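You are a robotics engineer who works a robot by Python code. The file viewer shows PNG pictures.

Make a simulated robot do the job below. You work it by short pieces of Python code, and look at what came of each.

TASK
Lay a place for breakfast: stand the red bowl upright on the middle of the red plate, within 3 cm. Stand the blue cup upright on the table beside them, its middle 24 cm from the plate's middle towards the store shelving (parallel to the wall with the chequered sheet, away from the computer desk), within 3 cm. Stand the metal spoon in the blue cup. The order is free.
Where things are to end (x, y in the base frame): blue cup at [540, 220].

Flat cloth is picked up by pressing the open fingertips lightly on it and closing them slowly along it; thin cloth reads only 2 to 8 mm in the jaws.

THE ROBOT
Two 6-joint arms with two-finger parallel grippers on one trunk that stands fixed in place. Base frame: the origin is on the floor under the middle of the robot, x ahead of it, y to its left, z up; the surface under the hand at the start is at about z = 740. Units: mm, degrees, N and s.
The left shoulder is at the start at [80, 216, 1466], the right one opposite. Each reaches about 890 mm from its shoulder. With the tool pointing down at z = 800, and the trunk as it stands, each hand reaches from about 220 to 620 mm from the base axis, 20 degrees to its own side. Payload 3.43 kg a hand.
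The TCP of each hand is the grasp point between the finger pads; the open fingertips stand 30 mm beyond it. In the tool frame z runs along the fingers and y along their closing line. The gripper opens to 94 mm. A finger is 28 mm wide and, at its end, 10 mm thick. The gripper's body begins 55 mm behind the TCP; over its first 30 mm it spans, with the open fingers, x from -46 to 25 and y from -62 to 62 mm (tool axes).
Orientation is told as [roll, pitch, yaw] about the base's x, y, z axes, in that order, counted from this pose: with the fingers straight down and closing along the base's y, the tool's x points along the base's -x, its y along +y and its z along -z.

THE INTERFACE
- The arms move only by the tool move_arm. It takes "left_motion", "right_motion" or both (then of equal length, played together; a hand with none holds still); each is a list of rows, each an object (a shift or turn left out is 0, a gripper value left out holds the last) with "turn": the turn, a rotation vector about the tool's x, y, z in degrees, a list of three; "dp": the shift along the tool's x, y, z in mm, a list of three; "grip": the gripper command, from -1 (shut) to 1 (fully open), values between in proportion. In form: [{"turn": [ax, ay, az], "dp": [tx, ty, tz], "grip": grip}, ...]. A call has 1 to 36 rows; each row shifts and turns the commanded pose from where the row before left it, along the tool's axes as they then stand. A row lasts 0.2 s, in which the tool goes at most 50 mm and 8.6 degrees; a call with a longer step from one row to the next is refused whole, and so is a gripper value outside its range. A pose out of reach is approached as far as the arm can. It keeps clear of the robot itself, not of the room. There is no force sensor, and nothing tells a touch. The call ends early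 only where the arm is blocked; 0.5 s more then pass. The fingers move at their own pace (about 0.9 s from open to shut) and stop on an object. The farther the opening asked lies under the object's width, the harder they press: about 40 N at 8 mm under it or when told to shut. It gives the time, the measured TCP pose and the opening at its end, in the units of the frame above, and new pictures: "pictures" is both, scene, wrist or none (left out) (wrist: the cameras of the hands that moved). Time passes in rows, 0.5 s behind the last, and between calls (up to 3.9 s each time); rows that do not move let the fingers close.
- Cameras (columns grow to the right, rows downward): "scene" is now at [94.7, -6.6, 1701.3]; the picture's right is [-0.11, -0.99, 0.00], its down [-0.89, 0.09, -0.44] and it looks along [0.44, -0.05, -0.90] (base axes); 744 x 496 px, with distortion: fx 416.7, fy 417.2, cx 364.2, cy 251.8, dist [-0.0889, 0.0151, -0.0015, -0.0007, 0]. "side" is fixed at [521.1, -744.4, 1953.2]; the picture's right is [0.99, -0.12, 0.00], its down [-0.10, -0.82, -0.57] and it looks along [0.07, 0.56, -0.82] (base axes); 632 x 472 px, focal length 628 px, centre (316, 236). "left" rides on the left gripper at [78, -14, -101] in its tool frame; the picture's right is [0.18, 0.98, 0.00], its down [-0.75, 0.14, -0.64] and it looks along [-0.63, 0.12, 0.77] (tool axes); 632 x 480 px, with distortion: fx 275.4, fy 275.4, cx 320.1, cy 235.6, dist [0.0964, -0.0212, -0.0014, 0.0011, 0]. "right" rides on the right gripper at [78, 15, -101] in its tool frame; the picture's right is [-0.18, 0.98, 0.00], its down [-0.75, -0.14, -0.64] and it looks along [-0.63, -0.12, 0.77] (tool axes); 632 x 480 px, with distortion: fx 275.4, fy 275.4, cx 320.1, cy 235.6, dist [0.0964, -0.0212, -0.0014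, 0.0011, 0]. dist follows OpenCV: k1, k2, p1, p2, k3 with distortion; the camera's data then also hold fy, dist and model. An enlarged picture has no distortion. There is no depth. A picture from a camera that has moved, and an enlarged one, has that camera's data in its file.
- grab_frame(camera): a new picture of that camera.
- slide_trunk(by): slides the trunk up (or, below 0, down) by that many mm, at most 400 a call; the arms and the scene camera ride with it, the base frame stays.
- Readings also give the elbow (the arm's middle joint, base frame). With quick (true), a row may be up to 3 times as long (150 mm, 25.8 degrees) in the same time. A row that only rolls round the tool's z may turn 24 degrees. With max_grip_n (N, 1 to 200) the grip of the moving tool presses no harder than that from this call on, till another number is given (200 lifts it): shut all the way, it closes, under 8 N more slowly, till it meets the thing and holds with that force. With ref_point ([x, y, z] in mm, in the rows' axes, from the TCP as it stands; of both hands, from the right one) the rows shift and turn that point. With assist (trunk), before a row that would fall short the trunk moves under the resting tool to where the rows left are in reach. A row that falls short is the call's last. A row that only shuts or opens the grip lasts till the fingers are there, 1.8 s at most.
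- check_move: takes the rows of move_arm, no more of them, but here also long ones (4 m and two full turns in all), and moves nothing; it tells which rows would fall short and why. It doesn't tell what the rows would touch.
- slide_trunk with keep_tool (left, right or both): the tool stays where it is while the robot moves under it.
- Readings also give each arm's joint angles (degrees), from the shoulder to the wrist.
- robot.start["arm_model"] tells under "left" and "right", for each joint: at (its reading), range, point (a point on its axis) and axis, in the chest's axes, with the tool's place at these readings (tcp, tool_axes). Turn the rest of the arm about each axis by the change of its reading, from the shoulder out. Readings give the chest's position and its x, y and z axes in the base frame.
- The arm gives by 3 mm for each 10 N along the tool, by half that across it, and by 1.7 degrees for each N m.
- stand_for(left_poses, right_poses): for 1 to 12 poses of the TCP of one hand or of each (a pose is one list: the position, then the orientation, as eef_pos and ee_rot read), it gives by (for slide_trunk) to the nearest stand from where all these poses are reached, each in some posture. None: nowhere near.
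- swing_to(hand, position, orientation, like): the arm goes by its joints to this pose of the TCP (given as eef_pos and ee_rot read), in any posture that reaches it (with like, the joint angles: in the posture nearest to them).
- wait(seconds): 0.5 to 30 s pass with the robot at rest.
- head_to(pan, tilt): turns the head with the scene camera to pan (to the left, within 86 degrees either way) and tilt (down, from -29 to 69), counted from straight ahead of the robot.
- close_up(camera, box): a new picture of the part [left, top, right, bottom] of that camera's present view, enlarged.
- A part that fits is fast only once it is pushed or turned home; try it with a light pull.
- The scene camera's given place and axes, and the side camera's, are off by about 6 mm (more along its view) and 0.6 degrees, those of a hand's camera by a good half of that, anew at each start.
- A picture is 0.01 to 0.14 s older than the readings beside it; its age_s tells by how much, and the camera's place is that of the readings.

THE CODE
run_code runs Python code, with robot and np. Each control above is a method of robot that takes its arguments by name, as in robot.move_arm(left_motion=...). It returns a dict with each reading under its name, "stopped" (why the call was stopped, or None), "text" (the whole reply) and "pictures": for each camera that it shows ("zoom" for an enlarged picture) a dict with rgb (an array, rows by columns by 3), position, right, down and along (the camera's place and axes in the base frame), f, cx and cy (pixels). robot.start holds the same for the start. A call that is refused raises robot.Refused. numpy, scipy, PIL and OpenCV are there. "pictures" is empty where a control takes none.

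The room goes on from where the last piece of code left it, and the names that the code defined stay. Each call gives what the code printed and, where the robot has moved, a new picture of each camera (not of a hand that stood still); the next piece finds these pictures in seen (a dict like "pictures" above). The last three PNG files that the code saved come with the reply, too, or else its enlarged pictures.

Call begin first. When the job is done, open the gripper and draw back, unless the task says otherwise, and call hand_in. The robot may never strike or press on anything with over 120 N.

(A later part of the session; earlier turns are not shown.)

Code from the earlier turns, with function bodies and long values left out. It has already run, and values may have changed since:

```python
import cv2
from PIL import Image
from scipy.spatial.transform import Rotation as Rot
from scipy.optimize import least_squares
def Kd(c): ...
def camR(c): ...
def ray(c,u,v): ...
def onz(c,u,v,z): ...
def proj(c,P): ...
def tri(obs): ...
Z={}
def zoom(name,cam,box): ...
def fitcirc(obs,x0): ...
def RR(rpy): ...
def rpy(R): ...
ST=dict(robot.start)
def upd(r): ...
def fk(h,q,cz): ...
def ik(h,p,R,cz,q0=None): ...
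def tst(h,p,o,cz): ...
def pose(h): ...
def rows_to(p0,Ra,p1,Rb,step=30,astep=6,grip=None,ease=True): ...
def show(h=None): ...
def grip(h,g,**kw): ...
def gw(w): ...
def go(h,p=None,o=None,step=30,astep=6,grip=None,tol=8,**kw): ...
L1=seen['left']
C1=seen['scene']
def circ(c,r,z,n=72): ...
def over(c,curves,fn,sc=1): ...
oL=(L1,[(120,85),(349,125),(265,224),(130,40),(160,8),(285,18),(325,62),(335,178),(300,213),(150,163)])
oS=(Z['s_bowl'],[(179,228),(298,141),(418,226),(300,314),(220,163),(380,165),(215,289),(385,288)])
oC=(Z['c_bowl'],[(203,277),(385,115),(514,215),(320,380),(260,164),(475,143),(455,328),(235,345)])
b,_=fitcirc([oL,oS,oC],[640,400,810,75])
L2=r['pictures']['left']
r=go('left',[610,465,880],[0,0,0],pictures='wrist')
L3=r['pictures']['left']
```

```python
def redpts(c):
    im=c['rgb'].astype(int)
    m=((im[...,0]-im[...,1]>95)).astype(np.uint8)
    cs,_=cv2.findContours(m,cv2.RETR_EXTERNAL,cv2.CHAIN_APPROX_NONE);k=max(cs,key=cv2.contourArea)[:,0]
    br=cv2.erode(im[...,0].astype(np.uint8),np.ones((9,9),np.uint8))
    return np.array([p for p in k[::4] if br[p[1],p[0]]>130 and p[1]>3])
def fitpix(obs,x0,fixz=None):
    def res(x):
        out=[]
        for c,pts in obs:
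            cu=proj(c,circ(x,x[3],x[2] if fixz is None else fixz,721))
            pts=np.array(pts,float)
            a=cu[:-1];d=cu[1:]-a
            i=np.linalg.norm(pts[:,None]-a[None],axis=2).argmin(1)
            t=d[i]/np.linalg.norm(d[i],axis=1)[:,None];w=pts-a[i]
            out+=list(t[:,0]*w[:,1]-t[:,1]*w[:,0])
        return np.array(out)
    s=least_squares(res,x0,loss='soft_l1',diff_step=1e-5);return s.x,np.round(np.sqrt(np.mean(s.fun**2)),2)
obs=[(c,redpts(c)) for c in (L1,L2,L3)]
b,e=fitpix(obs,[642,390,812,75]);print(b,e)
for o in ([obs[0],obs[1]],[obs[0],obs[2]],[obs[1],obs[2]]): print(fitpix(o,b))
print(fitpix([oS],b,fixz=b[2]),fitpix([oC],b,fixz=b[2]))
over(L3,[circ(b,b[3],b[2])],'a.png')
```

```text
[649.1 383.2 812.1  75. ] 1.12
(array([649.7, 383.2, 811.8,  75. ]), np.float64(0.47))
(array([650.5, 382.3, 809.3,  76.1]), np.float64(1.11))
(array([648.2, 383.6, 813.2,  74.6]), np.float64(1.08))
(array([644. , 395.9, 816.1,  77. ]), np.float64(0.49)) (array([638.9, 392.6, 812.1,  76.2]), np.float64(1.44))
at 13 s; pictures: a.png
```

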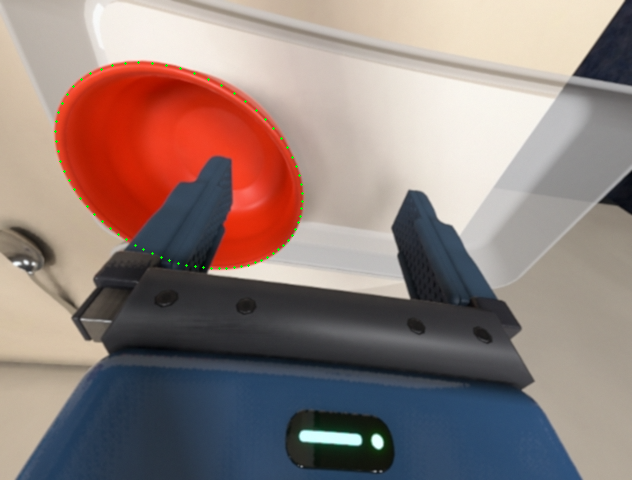

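```python
p,R=pose('left');w=ST['left_grip_width']/2
zl=zoom('fl','left',[170,130,470,300])
def toolpts(h,P):
    p,R=pose(h);return np.array(P,float)@R.T+p
cur=[toolpts('left',[[x,s*w,30] for x in np.linspace(-14,14,15)]) for s in(1,-1)]+[toolpts('left',[[x,s*w,z] for z in np.linspace(-40,30,15)]) for s in(1,-1) for x in (14,-14)]
over(zl,cur,'a.png',2)
```

```text
at 13 s; pictures: a.png
```

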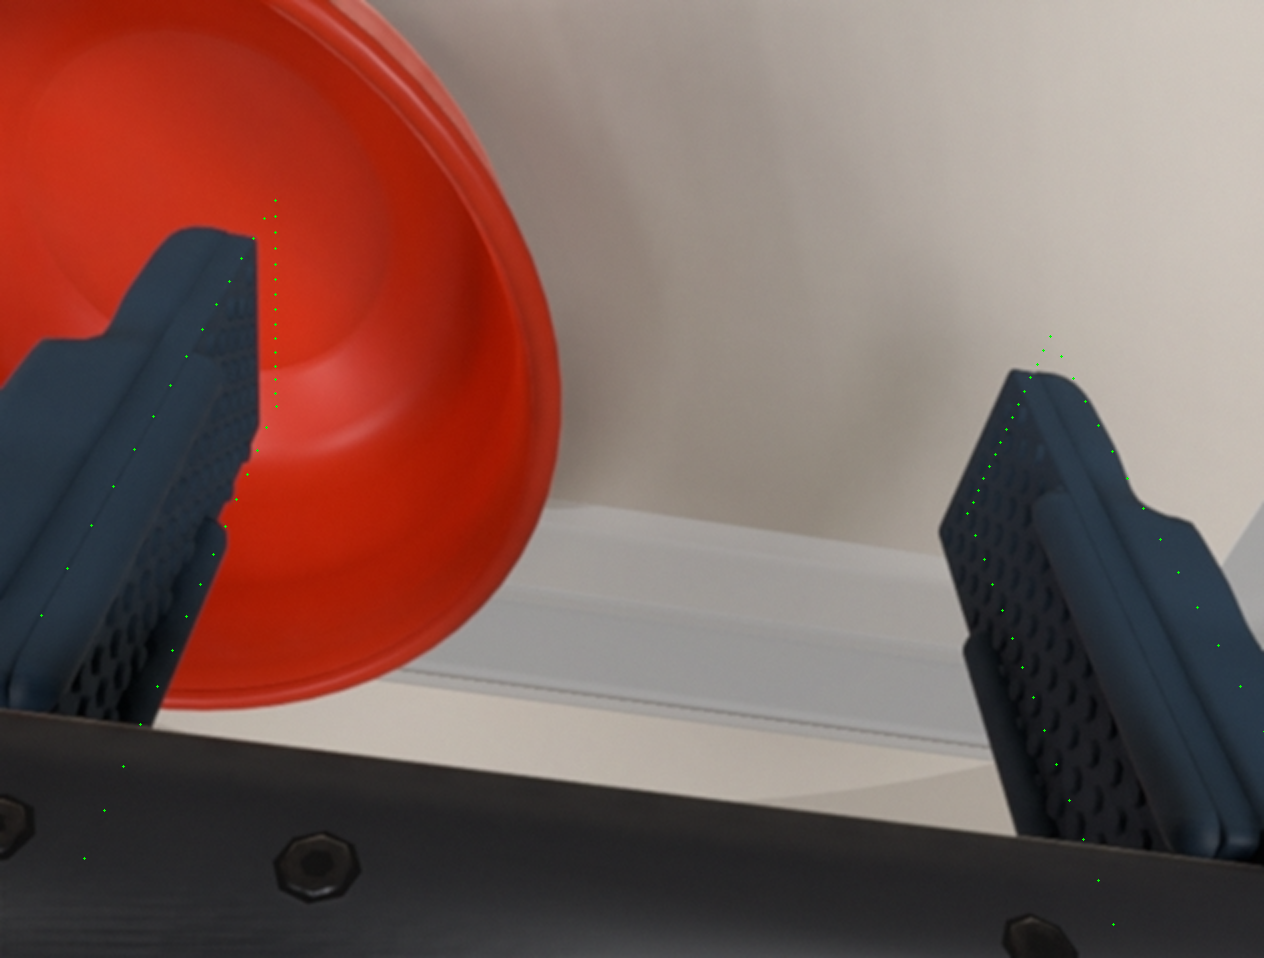

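```python
bc=np.array([646,386.]);az=np.radians(115);u=np.array([np.cos(az),np.sin(az)])
Gb=np.r_[bc+72*u,812];Ob=[-13,0,25]
cz=ST['chest position'][2]
tst('left',Gb,Ob,cz);tst('left',Gb+[0,0,75],Ob,cz)
tst('left',[580,250,887],[-13,0,10],cz)
for yw in (0,-20):
    v=np.array([np.cos(np.radians(90+yw)),np.sin(np.radians(90+yw))])
    for z in (860,815): tst('left',np.r_[np.array([542,-16])+72*v,z],[-13,0,yw],cz)
zt=RR(Ob)[:,2]
go('left',Gb-60*zt,Ob,grip=gw(56))
```

```text
left [615.6 451.3 812. ] [-13, 0, 25] 1286.3 q [ 28.2  41.3   0.   50.5  13.  -92.5  -2.7] err 0.0 elbow [ 315.3  342.5 1038.7] wrist [ 596.   493.  1011.7]
left [615.6 451.3 887. ] [-13, 0, 25] 1286.3 q [  28.2   41.8    0.    63.1   13.5 -105.2    0.3] err 0.0 elbow [ 317.2  343.5 1041. ] wrist [ 596.   493.  1086.7]
left [580, 250, 887] [-13, 0, 10] 1286.3 q [   9.1   26.8    0.    89.3   14.4 -115.     7.1] err 0.9 elbow [274.  247.6 979.8] wrist [ 571.6  295.4 1086.2]
left [542.  56. 860.] [-13, 0, 0] 1286.3 q [ -13.9   22.1    0.    91.8   13.5 -110.2   19. ] err 0.0 elbow [245.6 175.4 964.7] wrist [ 541.9  102.1 1059.7]
left [542.  56. 815.] [-13, 0, 0] 1286.3 q [ -13.9   20.4    0.    86.2   13.  -103.1   17.2] err 0.0 elbow [236.2 177.8 959.7] wrist [ 541.9  102.1 1014.7]
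left [566.6  51.7 860. ] [-13, 0, -20] 1286.3 q [ -13.6   28.5    0.    81.4   13.9 -110.9   -1.5] err 0.0 elbow [280.  168.1 985.9] wrist [ 582.3   95.  1059.7]
left [566.6  51.7 815. ] [-13, 0, -20] 1286.3 q [ -13.6   27.2    0.    75.4   13.3 -103.8   -3.4] err 0.0 elbow [273.3 169.7 981.3] wrist [ 582.3   95.  1014.7]
left [610.6, 461.6, 870.6] [-13.0, 0.1, 25.2] w 55.9 q [29.3, 41.5, 0.0, 61.0, 13.3, -103.0, -1.1] elb [315.0, 346.2, 1039.8] chest 1286.3 stop None
at 15 s; pictures: scene, left, side
```

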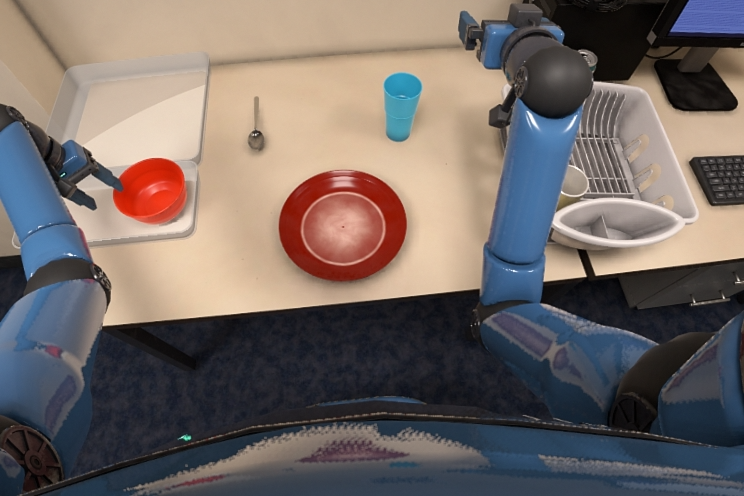

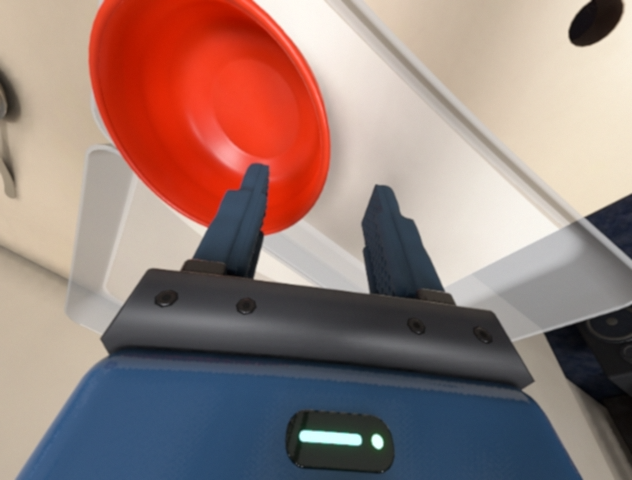

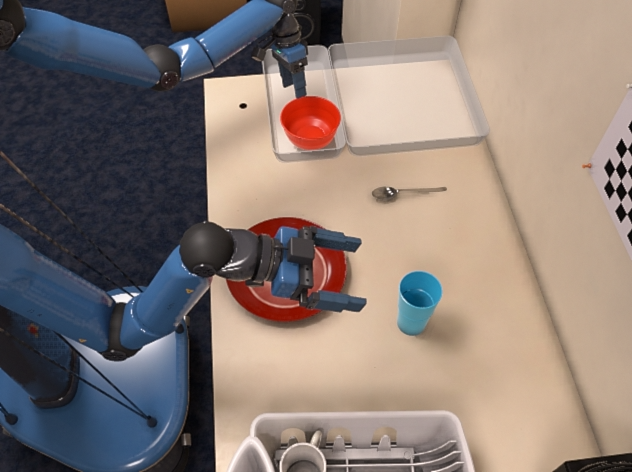

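```python
L4=seen['left']
print(fitpix([(L4,redpts(L4))]+obs,b))
go('left',Gb,Ob,step=15)
zoom('t','left',[170,100,470,330]);zoom('t2','scene',[70,120,210,240])
```

```text
(array([649.6, 383.3, 811.1,  75.4]), np.float64(1.09))
left [615.5, 451.2, 812.6] [-12.9, 0.1, 25.1] w 55.9 q [28.3, 41.4, 0.0, 50.4, 12.9, -92.4, -2.7] elb [314.9, 343.6, 1040.0] chest 1286.3 stop None
at 16 s; pictures: scene, left, side, 037_zoom.png, 038_zoom.png
```

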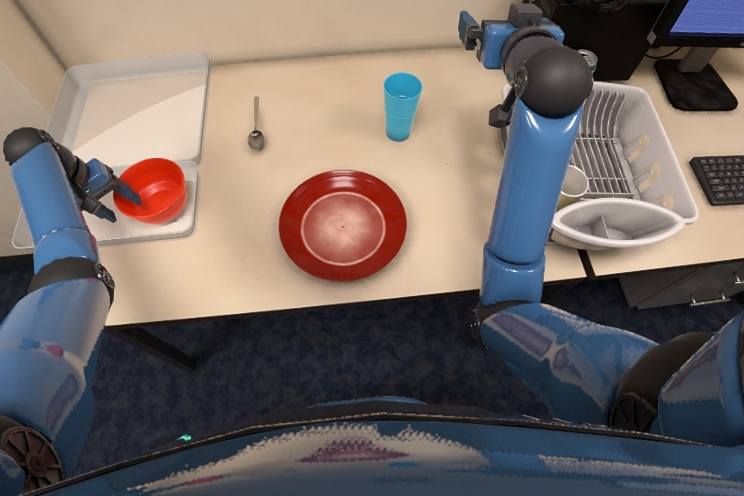

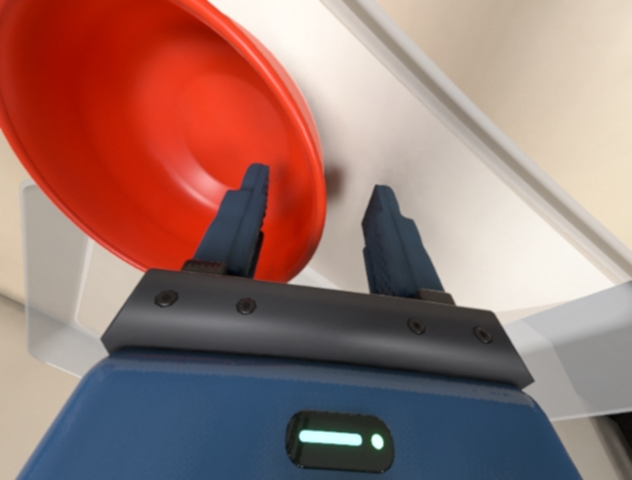

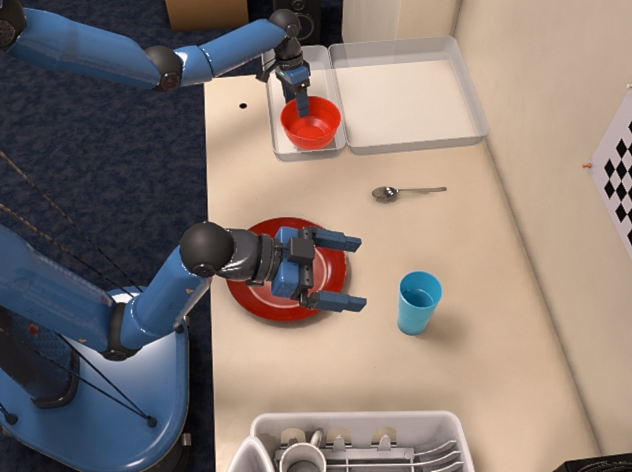

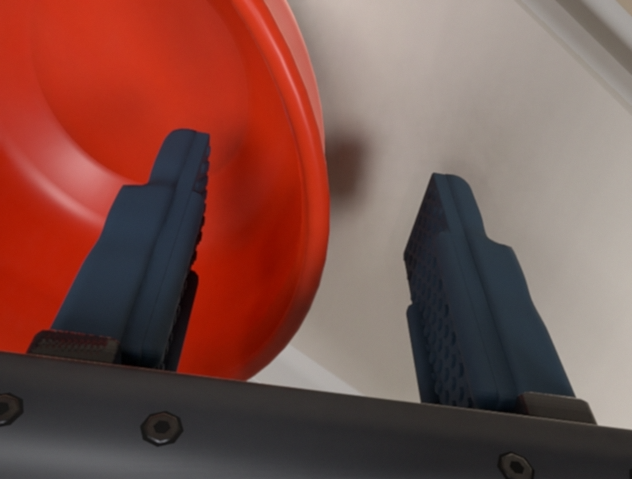

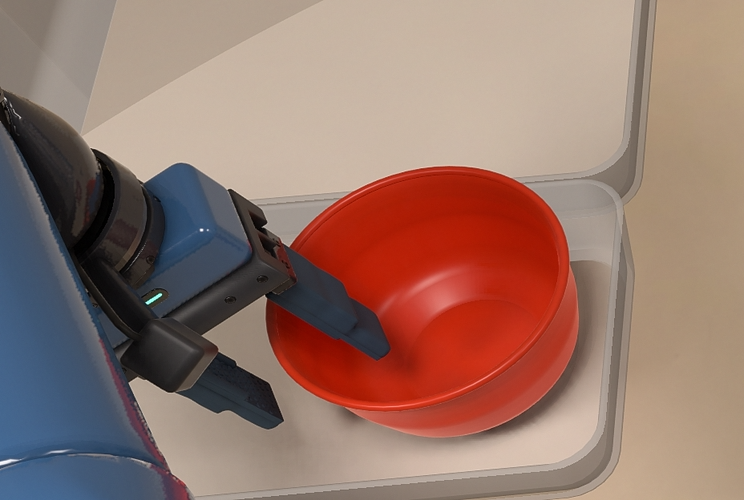

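```python
r=upd(robot.move_arm(left_motion=[{'grip':gw(w)} for w in (44,32,22,15,10,6,2,0,0,0,0)],max_grip_n=35));show('left')
zoom('t','left',[170,100,470,330])
go('left',pose('left')[0]+[0,0,15],step=6)
zoom('t2','scene',[70,120,210,240]);zoom('t3','side',[250,50,380,170])
```

```text
left [615.8, 450.9, 812.5] [-13.0, 0.0, 25.1] w 6.6 q [28.2, 41.3, 0.0, 50.5, 13.0, -92.3, -2.7] elb [313.5, 341.4, 1034.4] chest 1286.3 stop None
left [616.4, 450.5, 827.3] [-13.0, 0.0, 25.1] w 6.6 q [28.2, 41.0, 0.0, 53.9, 13.0, -95.4, -2.0] elb [317.2, 340.9, 1040.2] chest 1286.3 stop None
at 22 s; pictures: scene, left, side, 041_zoom.png, 044_zoom.png, 045_zoom.png
```

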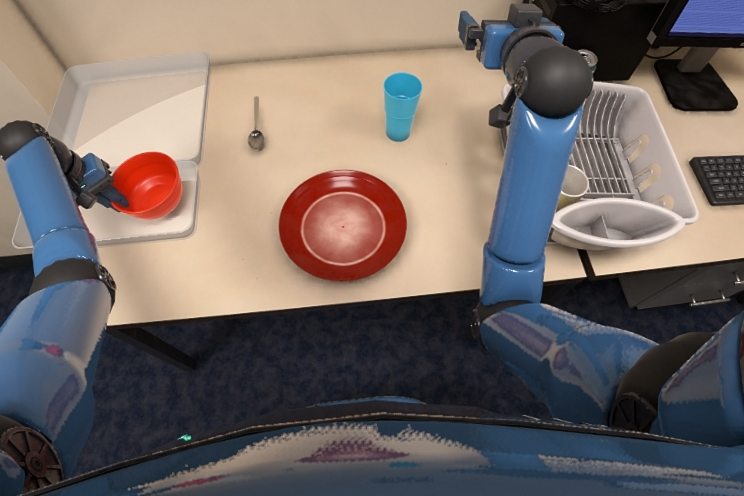

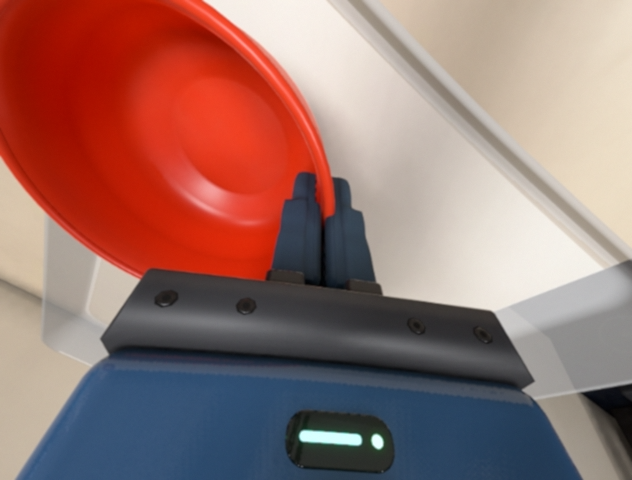

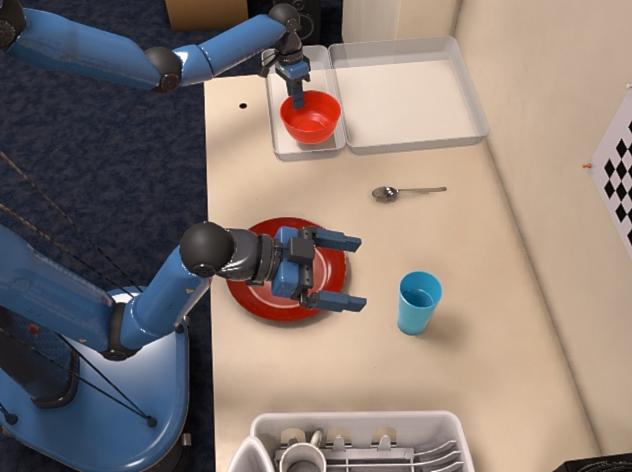

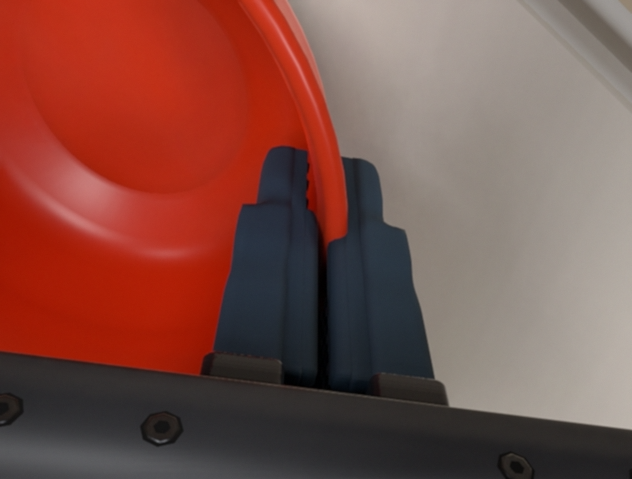

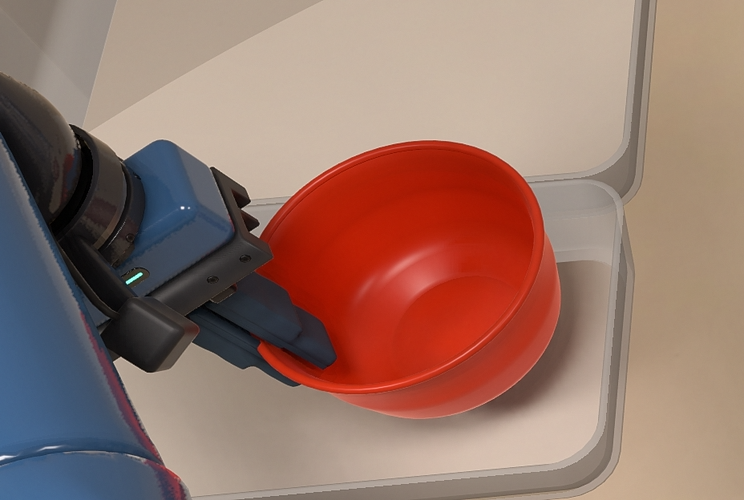

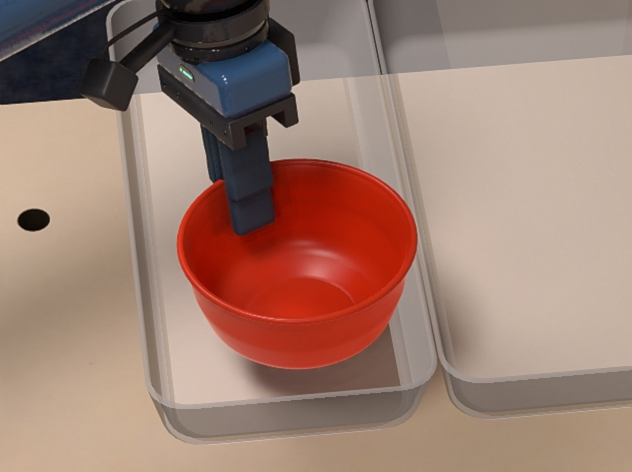

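```python
def circ3(x,r,n=721):
    R=Rot.from_rotvec([x[3],x[4],0],degrees=True).as_matrix();t=np.linspace(0,2*np.pi,n)
    return np.c_[r*np.cos(t),r*np.sin(t),0*t]@R.T+x[:3]
def fit3(obs,x0,r):
    def res(x):
        out=[]
        for c,pts in obs:
            cu=proj(c,circ3(x,r));pts=np.array(pts,float);a=cu[:-1];d=cu[1:]-a
            i=np.linalg.norm(pts[:,None]-a[None],axis=2).argmin(1)
            t=d[i]/np.linalg.norm(d[i],axis=1)[:,None];w=pts-a[i]
            out+=list(t[:,0]*w[:,1]-t[:,1]*w[:,0])
        return np.array(out)
    s=least_squares(res,x0,loss='soft_l1');return s.x,np.round(np.sqrt(np.mean(s.fun**2)),2)
print('scene',fit3([(Z['t2'],[(436,141),(545,245),(370,394),(258,345),(500,162),(524,305),(470,357),(300,380),(350,163),(300,200)])],[640,395,830,0,0],76))
print('side',fit3([(Z['t3'],[(177,240),(418,236),(300,322),(305,159),(210,294),(385,295),(385,185),(200,196)])],[640,395,830,0,0],77))
go('left',[616,451,885],Ob,step=15)
```

```text
scene (array([641. , 396.5, 826.8,  -2.8,  -1.4]), np.float64(1.44))
side (array([645.4, 410.5, 821.3,  -2.8,   0.3]), np.float64(0.88))
left [616.3, 451.2, 885.2] [-13.0, 0.0, 25.1] w 6.6 q [28.3, 41.9, 0.0, 62.6, 13.4, -104.7, 0.2] elb [318.3, 339.6, 1042.1] chest 1286.3 stop None
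at 24 s; pictures: scene, left, side
```

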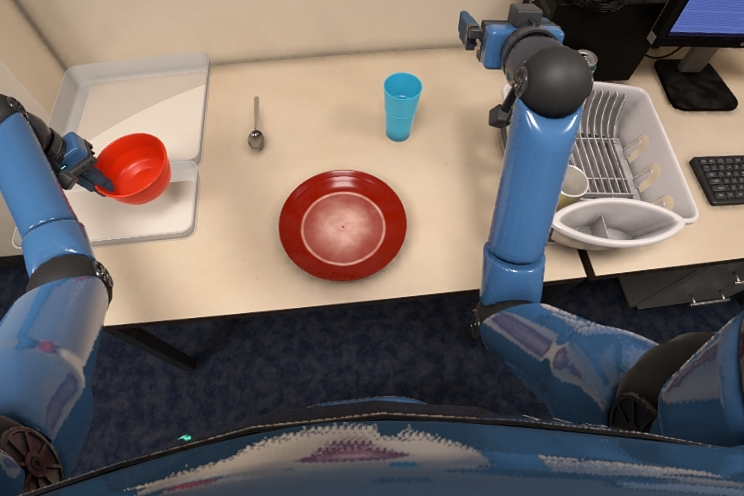

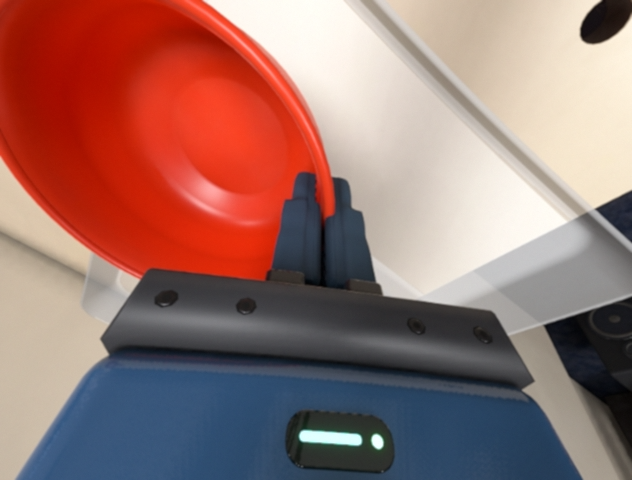

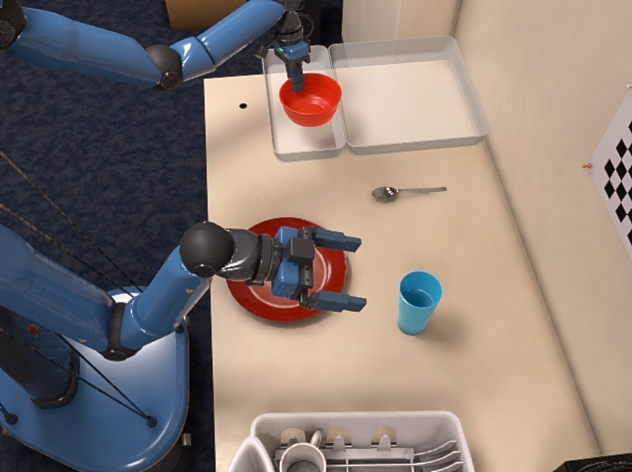

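```python
go('left',[600,230,878],[-10,0,10],step=25)
go('left',[542,56,858],[-10,0,0],step=25)
zoom('t2','scene',[250,130,430,300]);zoom('t3','side',[210,190,370,330])
```

```text
left [599.7, 230.3, 877.8] [-10.0, -0.3, 10.2] w 6.6 q [5.4, 28.9, 0.0, 84.5, 10.7, -111.9, 8.9] elb [288.1, 234.7, 988.1] chest 1286.3 stop None
left [538.8, 57.0, 856.4] [-10.1, 0.1, -0.3] w 6.6 q [-15.0, 22.0, 0.0, 92.0, 10.5, -111.2, 18.7] elb [244.0, 173.3, 965.5] chest 1286.3 stop None
at 29 s; pictures: scene, left, side, 054_zoom.png, 055_zoom.png
```

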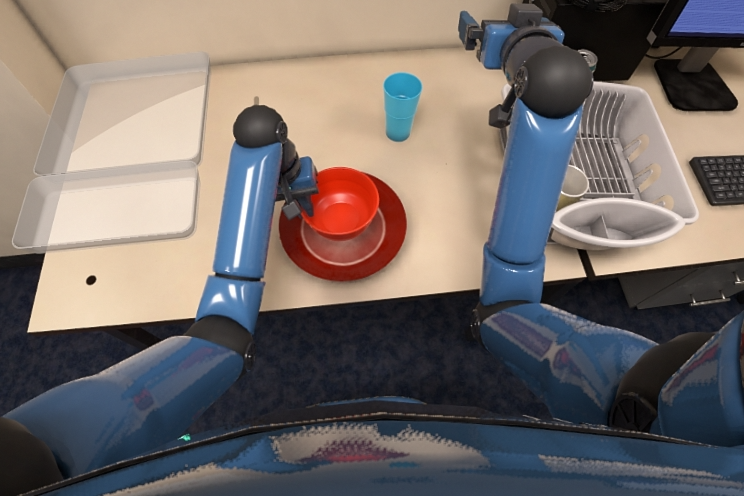

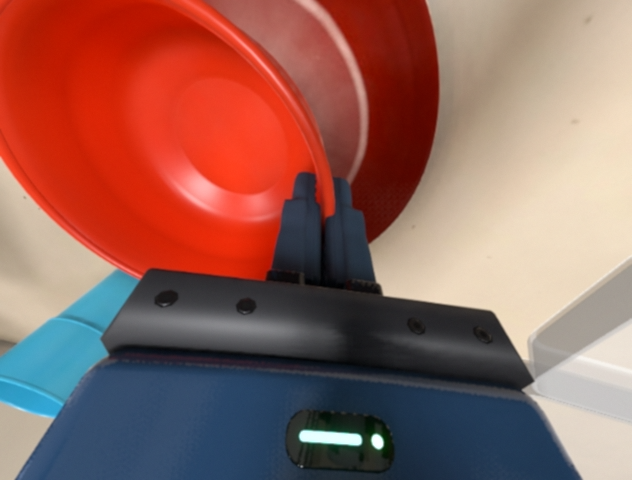

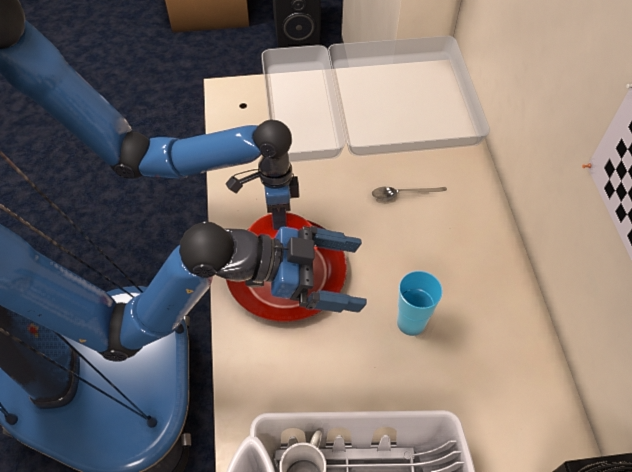

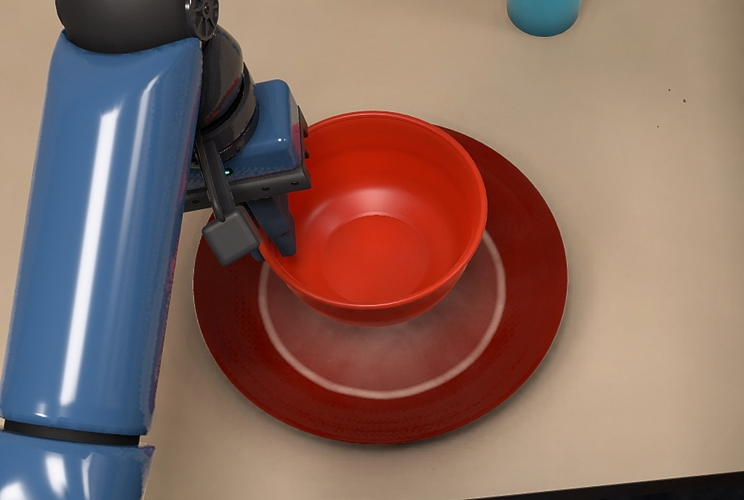

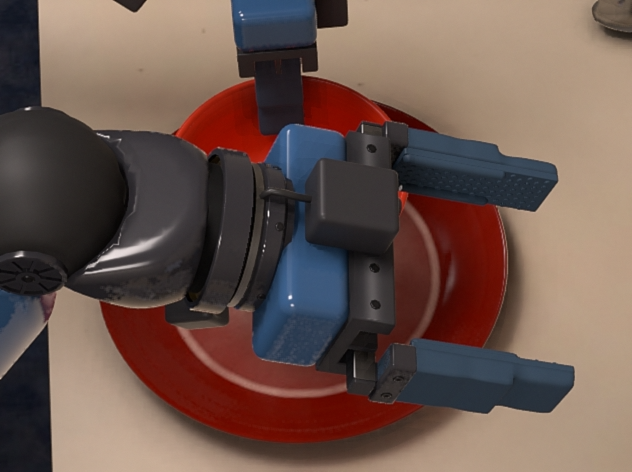

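```python
zc=Z['t2']
print('bowl',fitpix([(zc,[(378,111),(487,205),(370,310),(320,122),(450,135),(462,270),(420,299),(310,296),(272,262)])],[540,-10,856,75]))
print('bowl3',fit3([(zc,[(378,111),(487,205),(370,310),(320,122),(450,135),(462,270),(420,299),(310,296),(272,262)])],[540,-10,856,0,0],75.5))
print('plate c',tri([(Z['c_plate'],358,256),(C1,342.7,227.3)]), onz(C1,342.7,227.3,744),onz(Z['c_plate'],358,256,744))
L5=seen['left']
for z in (740,745,750): print(z,fitpix([(L5,[(366,112),(358,65),(342,35),(320,10),(363,148),(353,178)])],[542,-16,z,85],fixz=z))
go('right',[560,-480,1200],[0,-75,-25],step=35)
zoom('t3','side',[210,190,370,330])
```

```text
bowl (array([548.4,  -6.1, 832.7,  78.7]), np.float64(0.83))
bowl3 (array([536.2,  -6.5, 850.6,  -0.6,  -2.1]), np.float64(0.27))
plate c (array([543.5,  -7.7, 729.5]), [np.float64(0.31279477713119713), np.float64(0.31279477713119536)]) [535.2  -7.4 744. ] [536.7  -8.  744. ]
740 (array([546.4, -14. , 740. ,  86.1]), np.float64(1.01))
745 (array([544.5, -12.3, 745. ,  84.1]), np.float64(1.01))
750 (array([542.6, -10.6, 750. ,  82.1]), np.float64(1.01))
right [560.0, -478.8, 1198.4] [0.5, -75.0, -25.2] w 94.2 q [31.0, 25.6, 0.0, 131.1, 6.2, -81.9, -2.4] elb [241.6, -311.7, 975.6] chest 1286.3 stop None
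at 31 s; pictures: scene, right, side, 059_zoom.png
```

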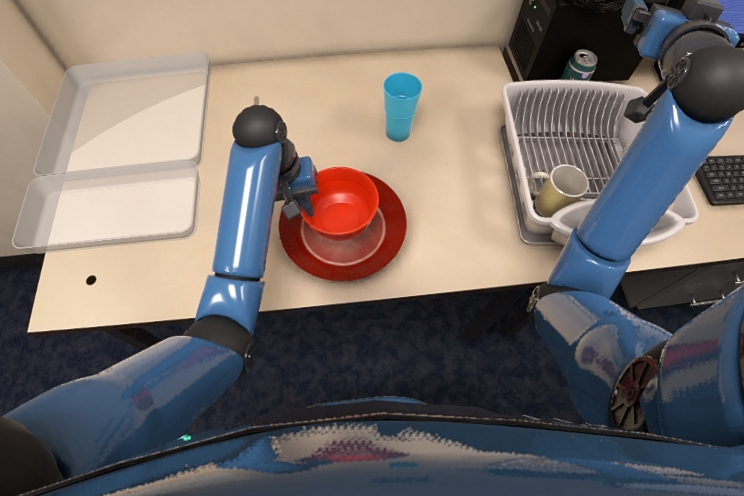

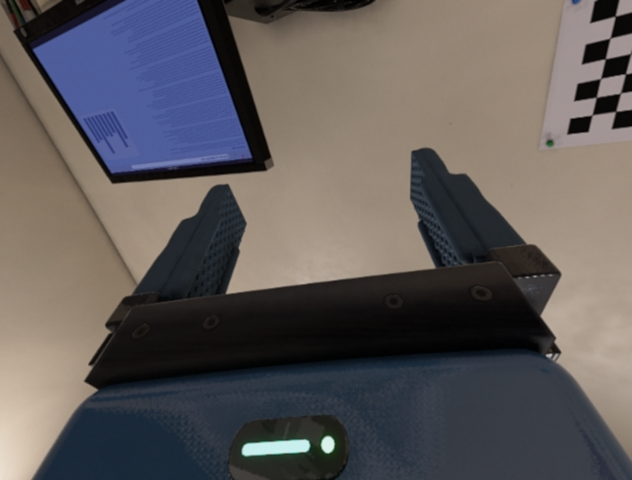

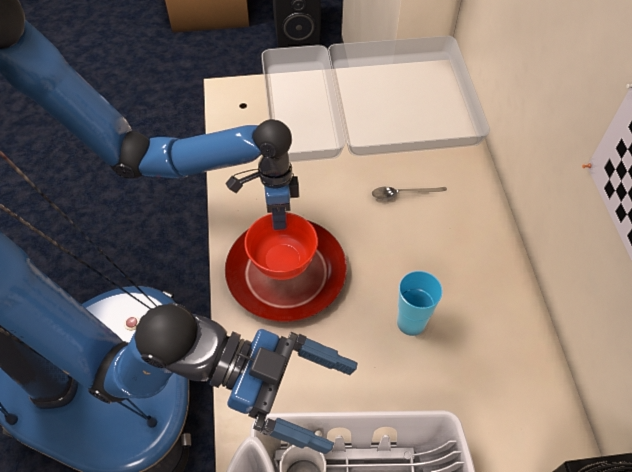

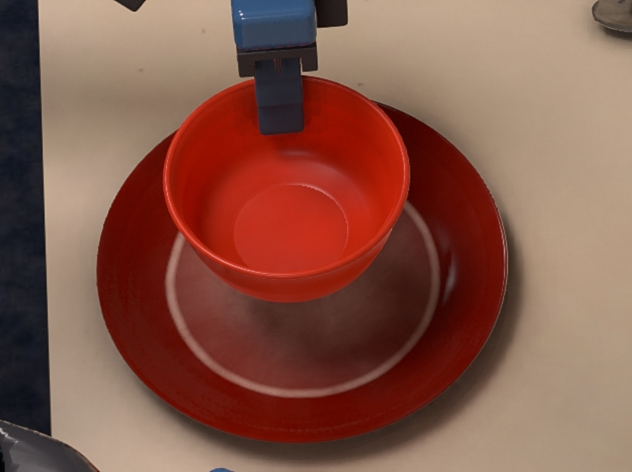

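```python
ims=[]
def edge(c):
    im=c['rgb'].astype(float);return im
for z in (826,820,816,813):
    r=go('left',[540,56.5,z],[-10,0,0],step=8,pictures='wrist')
    a=zoom('t3','side',[235,215,335,305]);w=r['pictures']['left']['rgb']
    ims.append((z,a['rgb'],w))
top=np.hstack([cv2.resize(i[1],(474,354)) for i in ims]);bot=np.hstack([cv2.resize(i[2],(474,360)) for i in ims])
Image.fromarray(np.vstack([top,bot])).save('a.png')
for z,a,w in ims:
    m=(w[...,0].astype(int)-w[...,1]>120)&(w[...,0]>170)
    print(z,[int(np.where(m[:,c])[0].max()) for c in (10,40,70,100)])
```

```text
left [542.0, 55.1, 826.5] [-9.6, 0.1, 0.2] w 6.6 q [-15.3, 21.4, 0.0, 87.4, 9.6, -106.2, 18.4] elb [240.7, 172.5, 961.7] chest 1286.3 stop None
left [541.4, 56.6, 821.4] [-10.0, 0.3, -0.3] w 6.6 q [-15.0, 21.0, 0.0, 86.8, 10.1, -105.2, 17.6] elb [239.1, 173.3, 961.1] chest 1286.3 stop None
left [540.2, 57.5, 815.6] [-10.0, -0.2, 0.2] w 6.6 q [-15.1, 20.3, 0.0, 86.9, 9.9, -104.1, 17.9] elb [233.8, 173.8, 963.6] chest 1286.3 stop None
left [538.9, 54.7, 812.0] [-10.0, -0.3, 0.2] w 6.6 q [-15.2, 20.2, 0.0, 86.5, 9.9, -103.6, 18.0] elb [234.8, 175.9, 961.6] chest 1286.3 stop None
826 [169, 205, 233, 255]
820 [169, 205, 233, 255]
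816 [170, 206, 233, 255]
813 [170, 206, 233, 255]
at 34 s; pictures: scene, left, side, a.png
```

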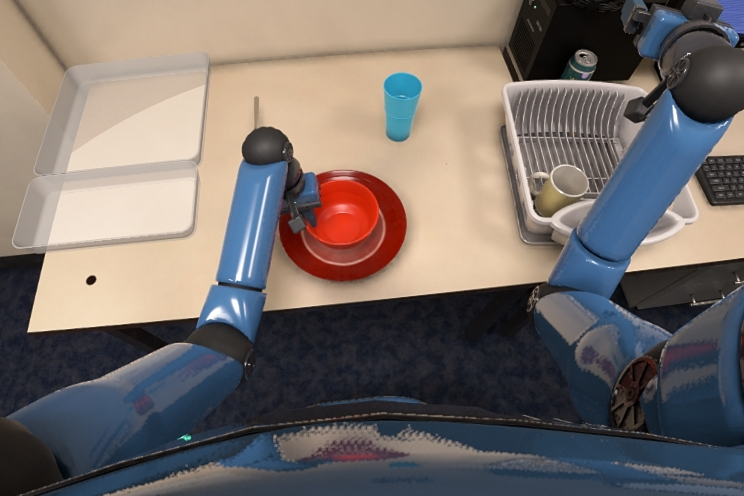

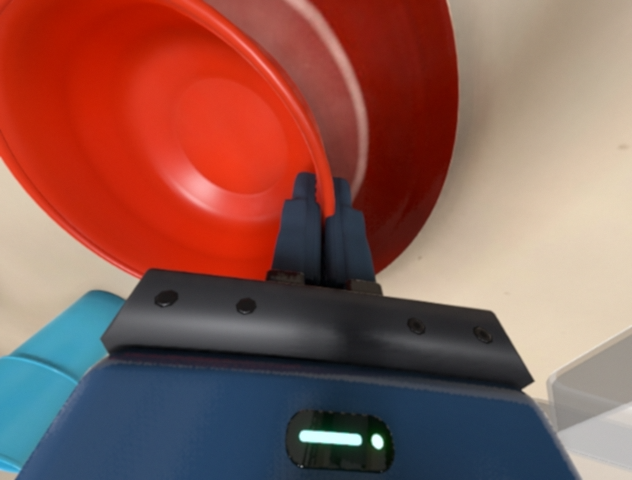

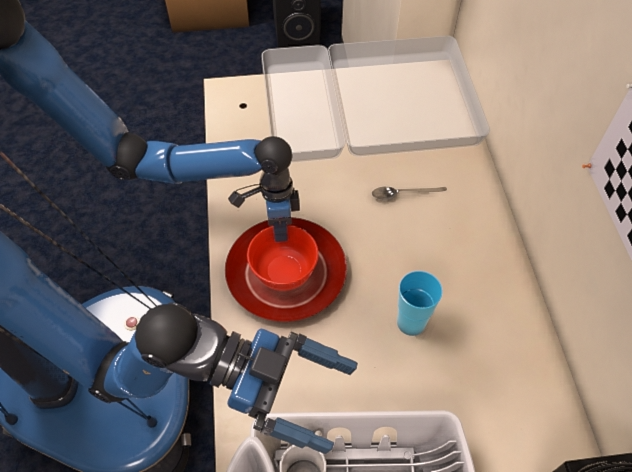

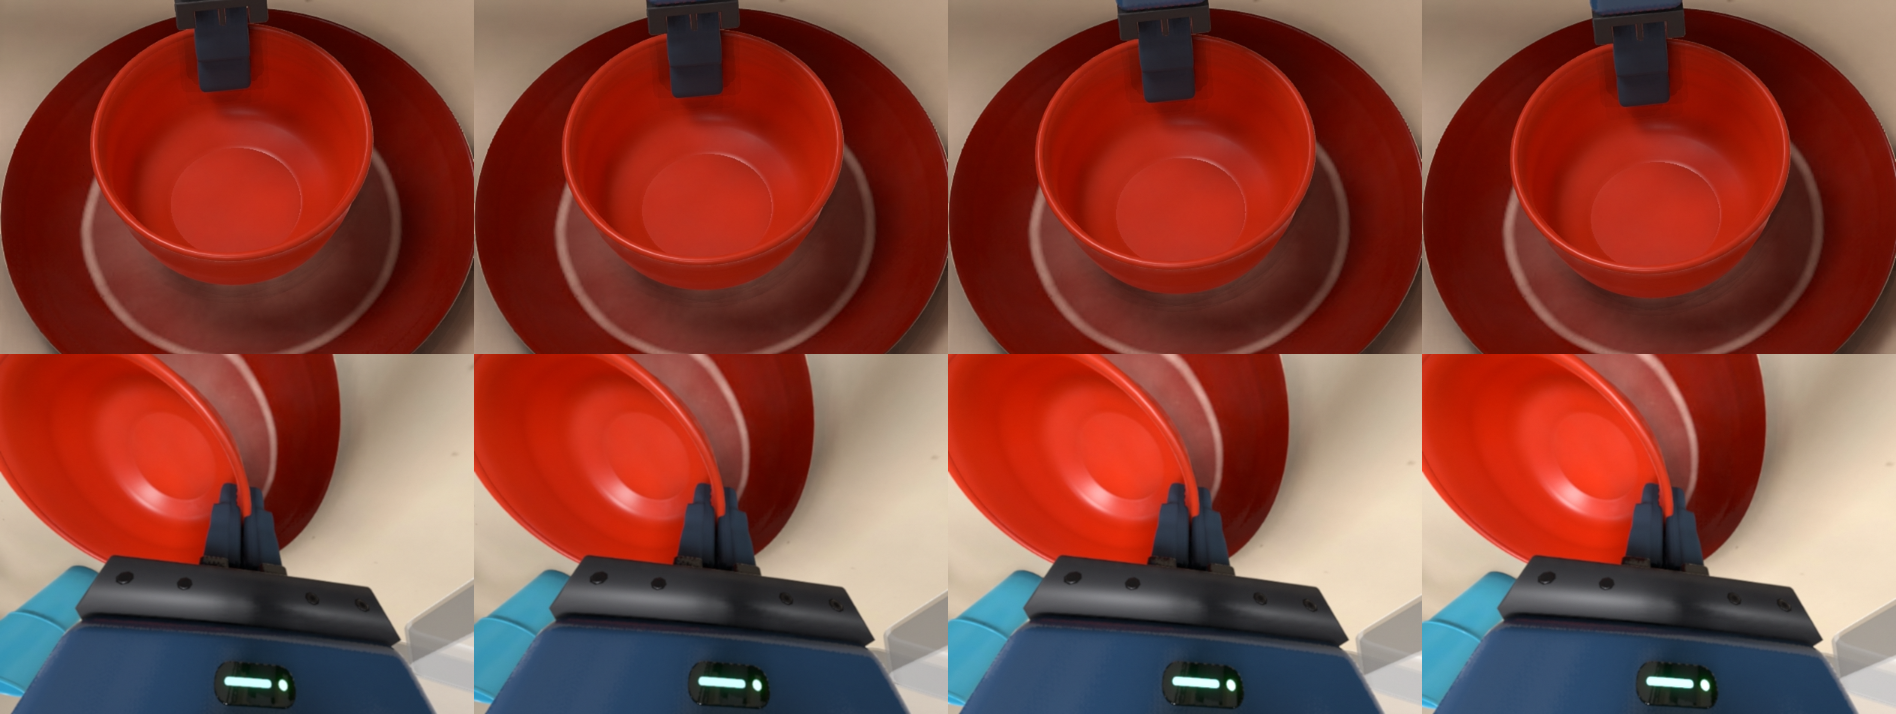

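```python
def rel(h,d,n=1,**kw):
    p,R=pose(h)
    r=upd(robot.move_arm(**{h+'_motion':[{'dp':(R.T@np.array(d,float)/n).tolist()}]*n+[{}]},**kw));show(h);return r
def botedge(a):
    m=(a[...,0].astype(int)-a[...,1]>105)
    return [int(np.where(m[:,c])[0].max()) for c in (280,300,320)]
ref=None
for i in range(3):
    r=rel('left',[0,0,-2],pictures='wrist');w=r['pictures']['left']['rgb']
    a=zoom('t3','side',[235,215,335,305])['rgb']
    m=(w[...,0].astype(int)-w[...,1]>120)&(w[...,0]>170)
    e=[int(np.where(m[:,c])[0].max()) for c in (10,40,70,100)]
    print(e,botedge(a))
    if abs(e[0]-170)>2: break
```

```text
left [537.6, 53.9, 811.1] [-10.0, -0.2, 0.2] w 6.6 q [-15.3, 20.2, 0.0, 86.3, 9.9, -103.3, 18.1] elb [233.3, 170.5, 959.0] chest 1286.3 stop None
[170, 205, 233, 255] [397, 398, 398]
left [539.7, 55.4, 810.6] [-10.4, -0.2, 0.0] w 6.6 q [-15.2, 20.2, 0.0, 86.1, 10.1, -103.2, 17.8] elb [230.8, 174.1, 958.5] chest 1286.3 stop None
[174, 209, 235, 256] [395, 397, 396]
at 36 s; pictures: scene, side, 075_zoom.png, 077_zoom.png
```

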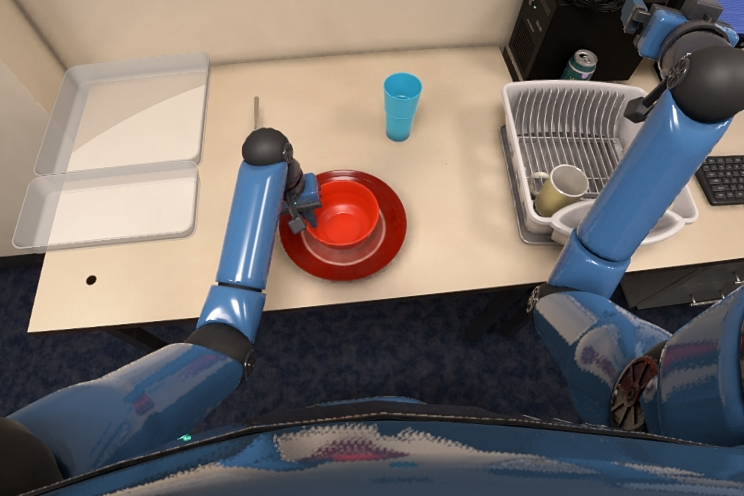

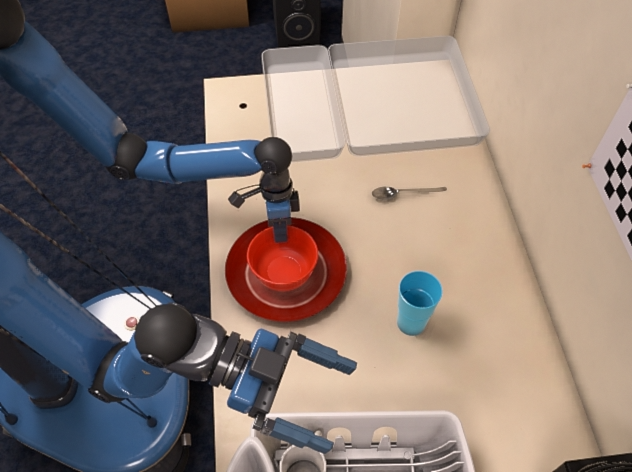

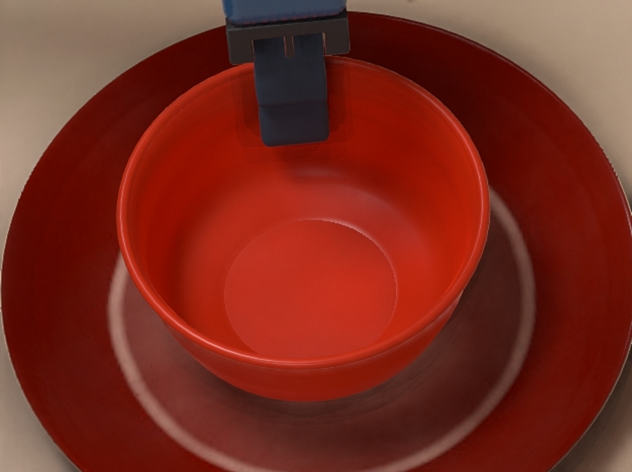

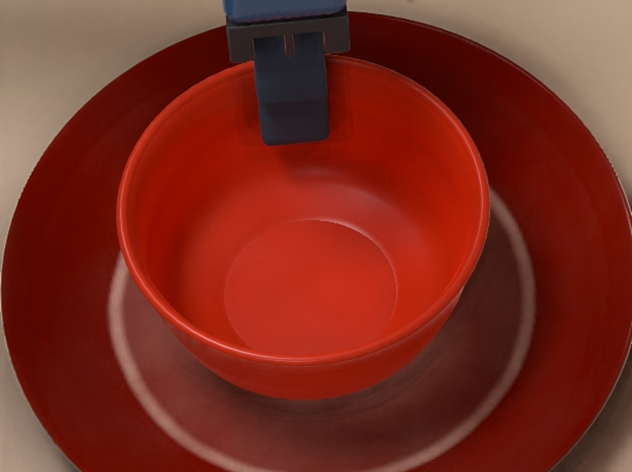

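```python
r=upd(robot.move_arm(left_motion=[{'grip':gw(w)} for w in (6,9,12,16,22,30,38,44,44,44)]));show('left')
p,R=pose('left')
go('left',p-60*R[:,2],step=12)
go('left',[620,200,900],[0,-20,0],step=30)
zoom('bp_c','scene',[260,150,430,295]);zoom('bp_s','side',[210,200,370,330])
```

```text
left [540.0, 54.9, 808.7] [-10.3, -0.1, -0.3] w 43.5 q [-15.2, 20.2, 0.0, 85.9, 10.1, -103.0, 17.5] elb [230.8, 174.1, 958.5] chest 1286.3 stop None
left [538.6, 65.3, 868.9] [-10.3, -0.1, -0.2] w 43.5 q [-13.9, 21.9, 0.0, 94.3, 10.8, -113.1, 18.2] elb [246.0, 173.2, 960.6] chest 1286.3 stop None
left [619.0, 201.9, 899.3] [0.1, -19.9, -0.1] w 43.5 q [-1.8, 23.0, 0.0, 96.7, -0.8, -99.9, 1.5] elb [255.3, 210.7, 966.2] chest 1286.3 stop None
at 43 s; pictures: scene, left, side, 084_zoom.png, 085_zoom.png
```

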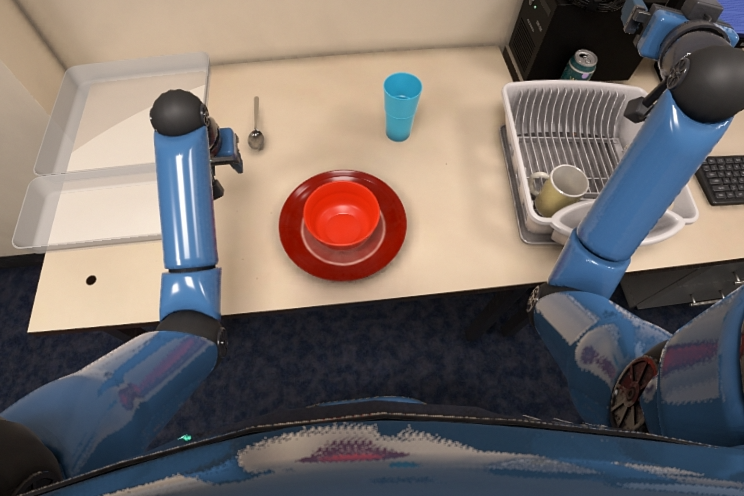

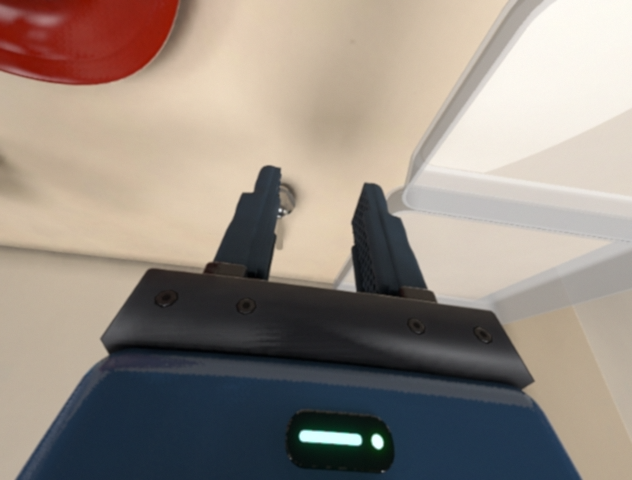

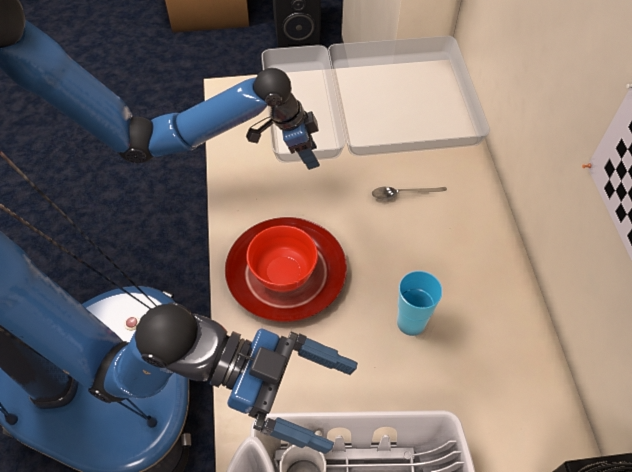

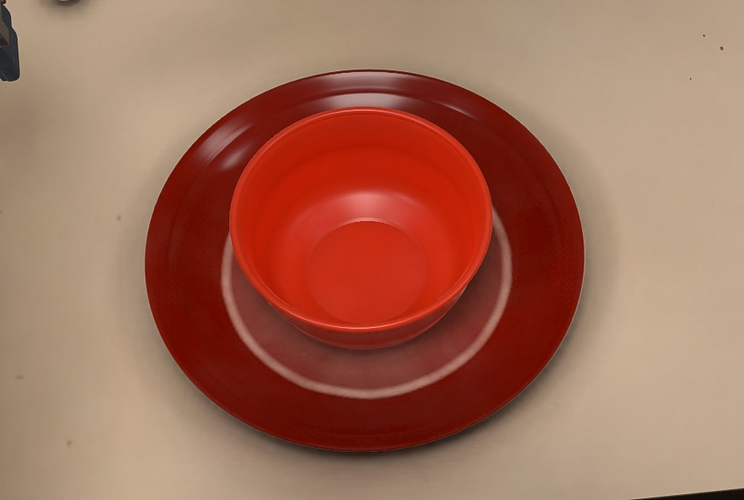

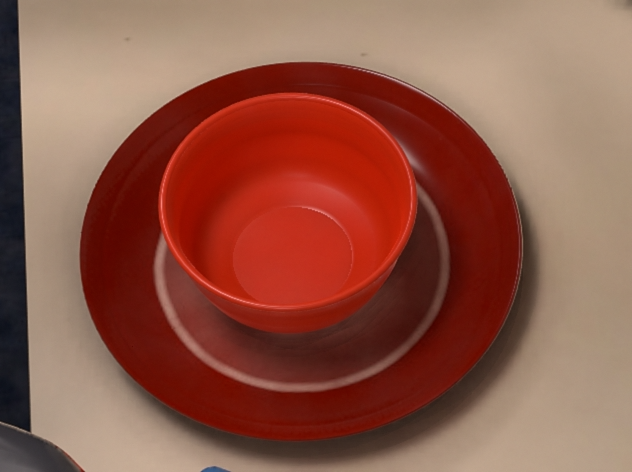

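```python
print('bowl floor',tri([(Z['bp_c'],365,272),(Z['bp_s'],293,259)]))
go('left',[720,185,890],[0,-35,0],grip=1)
r=upd(robot.slide_trunk(by=-150,keep_tool='left'));show()
SP=[]
for P in ([790,150,860],[830,220,840],[825,182,820]):
    go('left',P,[0,-35,0],step=20)
    upd(robot.wait(seconds=0.5))
    SP.append(robot.grab_frame(camera='left')['pictures']['left'])
    c=SP[-1];q=proj(c,[[770,178,750],[965,180,745]]);m=q.mean(0)
    zoom('sp%d'%len(SP),'left',[int(m[0]-125),int(m[1]-115),int(m[0]+125),int(m[1]+75)])
```

```text
bowl floor (array([535.4,  -6.4, 739.9]), [np.float64(1.1722543709448368), np.float64(1.1722543709446995)])
left [721.6, 181.6, 889.1] [-0.1, -35.0, 0.2] w 94.0 q [-3.6, 29.7, 0.0, 79.2, -2.2, -74.0, 3.7] elb [289.9, 200.8, 988.6] chest 1286.3 stop None
left [721.3, 182.7, 890.6] [-0.1, -35.1, 0.2] w 94.0 q [-3.5, 39.4, 0.0, 90.8, -2.1, -95.2, 2.8] elb [336.7, 200.0, 880.9] chest 1138.5 stop None
right [558.8, -477.7, 1051.1] [0.4, -75.0, -25.1] w 94.2 q [30.9, 25.3, 0.0, 131.2, 6.1, -81.7, -2.4] elb [240.2, -313.3, 825.9] chest 1138.5 stop None
left [788.8, 148.8, 858.0] [0.0, -35.1, 0.1] w 94.0 q [-6.4, 47.8, 0.0, 68.0, -3.8, -81.0, 6.0] elb [369.0, 178.7, 922.8] chest 1138.5 stop None
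Traceback (most recent call last):
  File "code22", line 11, in <module>
    zoom('sp%d'%len(SP),'left',[int(m[0]-125),int(m[1]-115),int(m[0]+125),int(m[1]+75)])
    ~~~~^^^^^^^^^^^^^^^^^^^^^^^^^^^^^^^^^^^^^^^^^^^^^^^^^^^^^^^^^^^^^^^^^^^^^^^^^^^^^^^^
  File "code2", line 31, in zoom
    r=robot.close_up(camera=cam,box=box);Z[name]=r['pictures']['zoom'];return Z[name]
Refused: -20 is not a number from 0 to 480
at 49 s; pictures: scene, right, left, side
```

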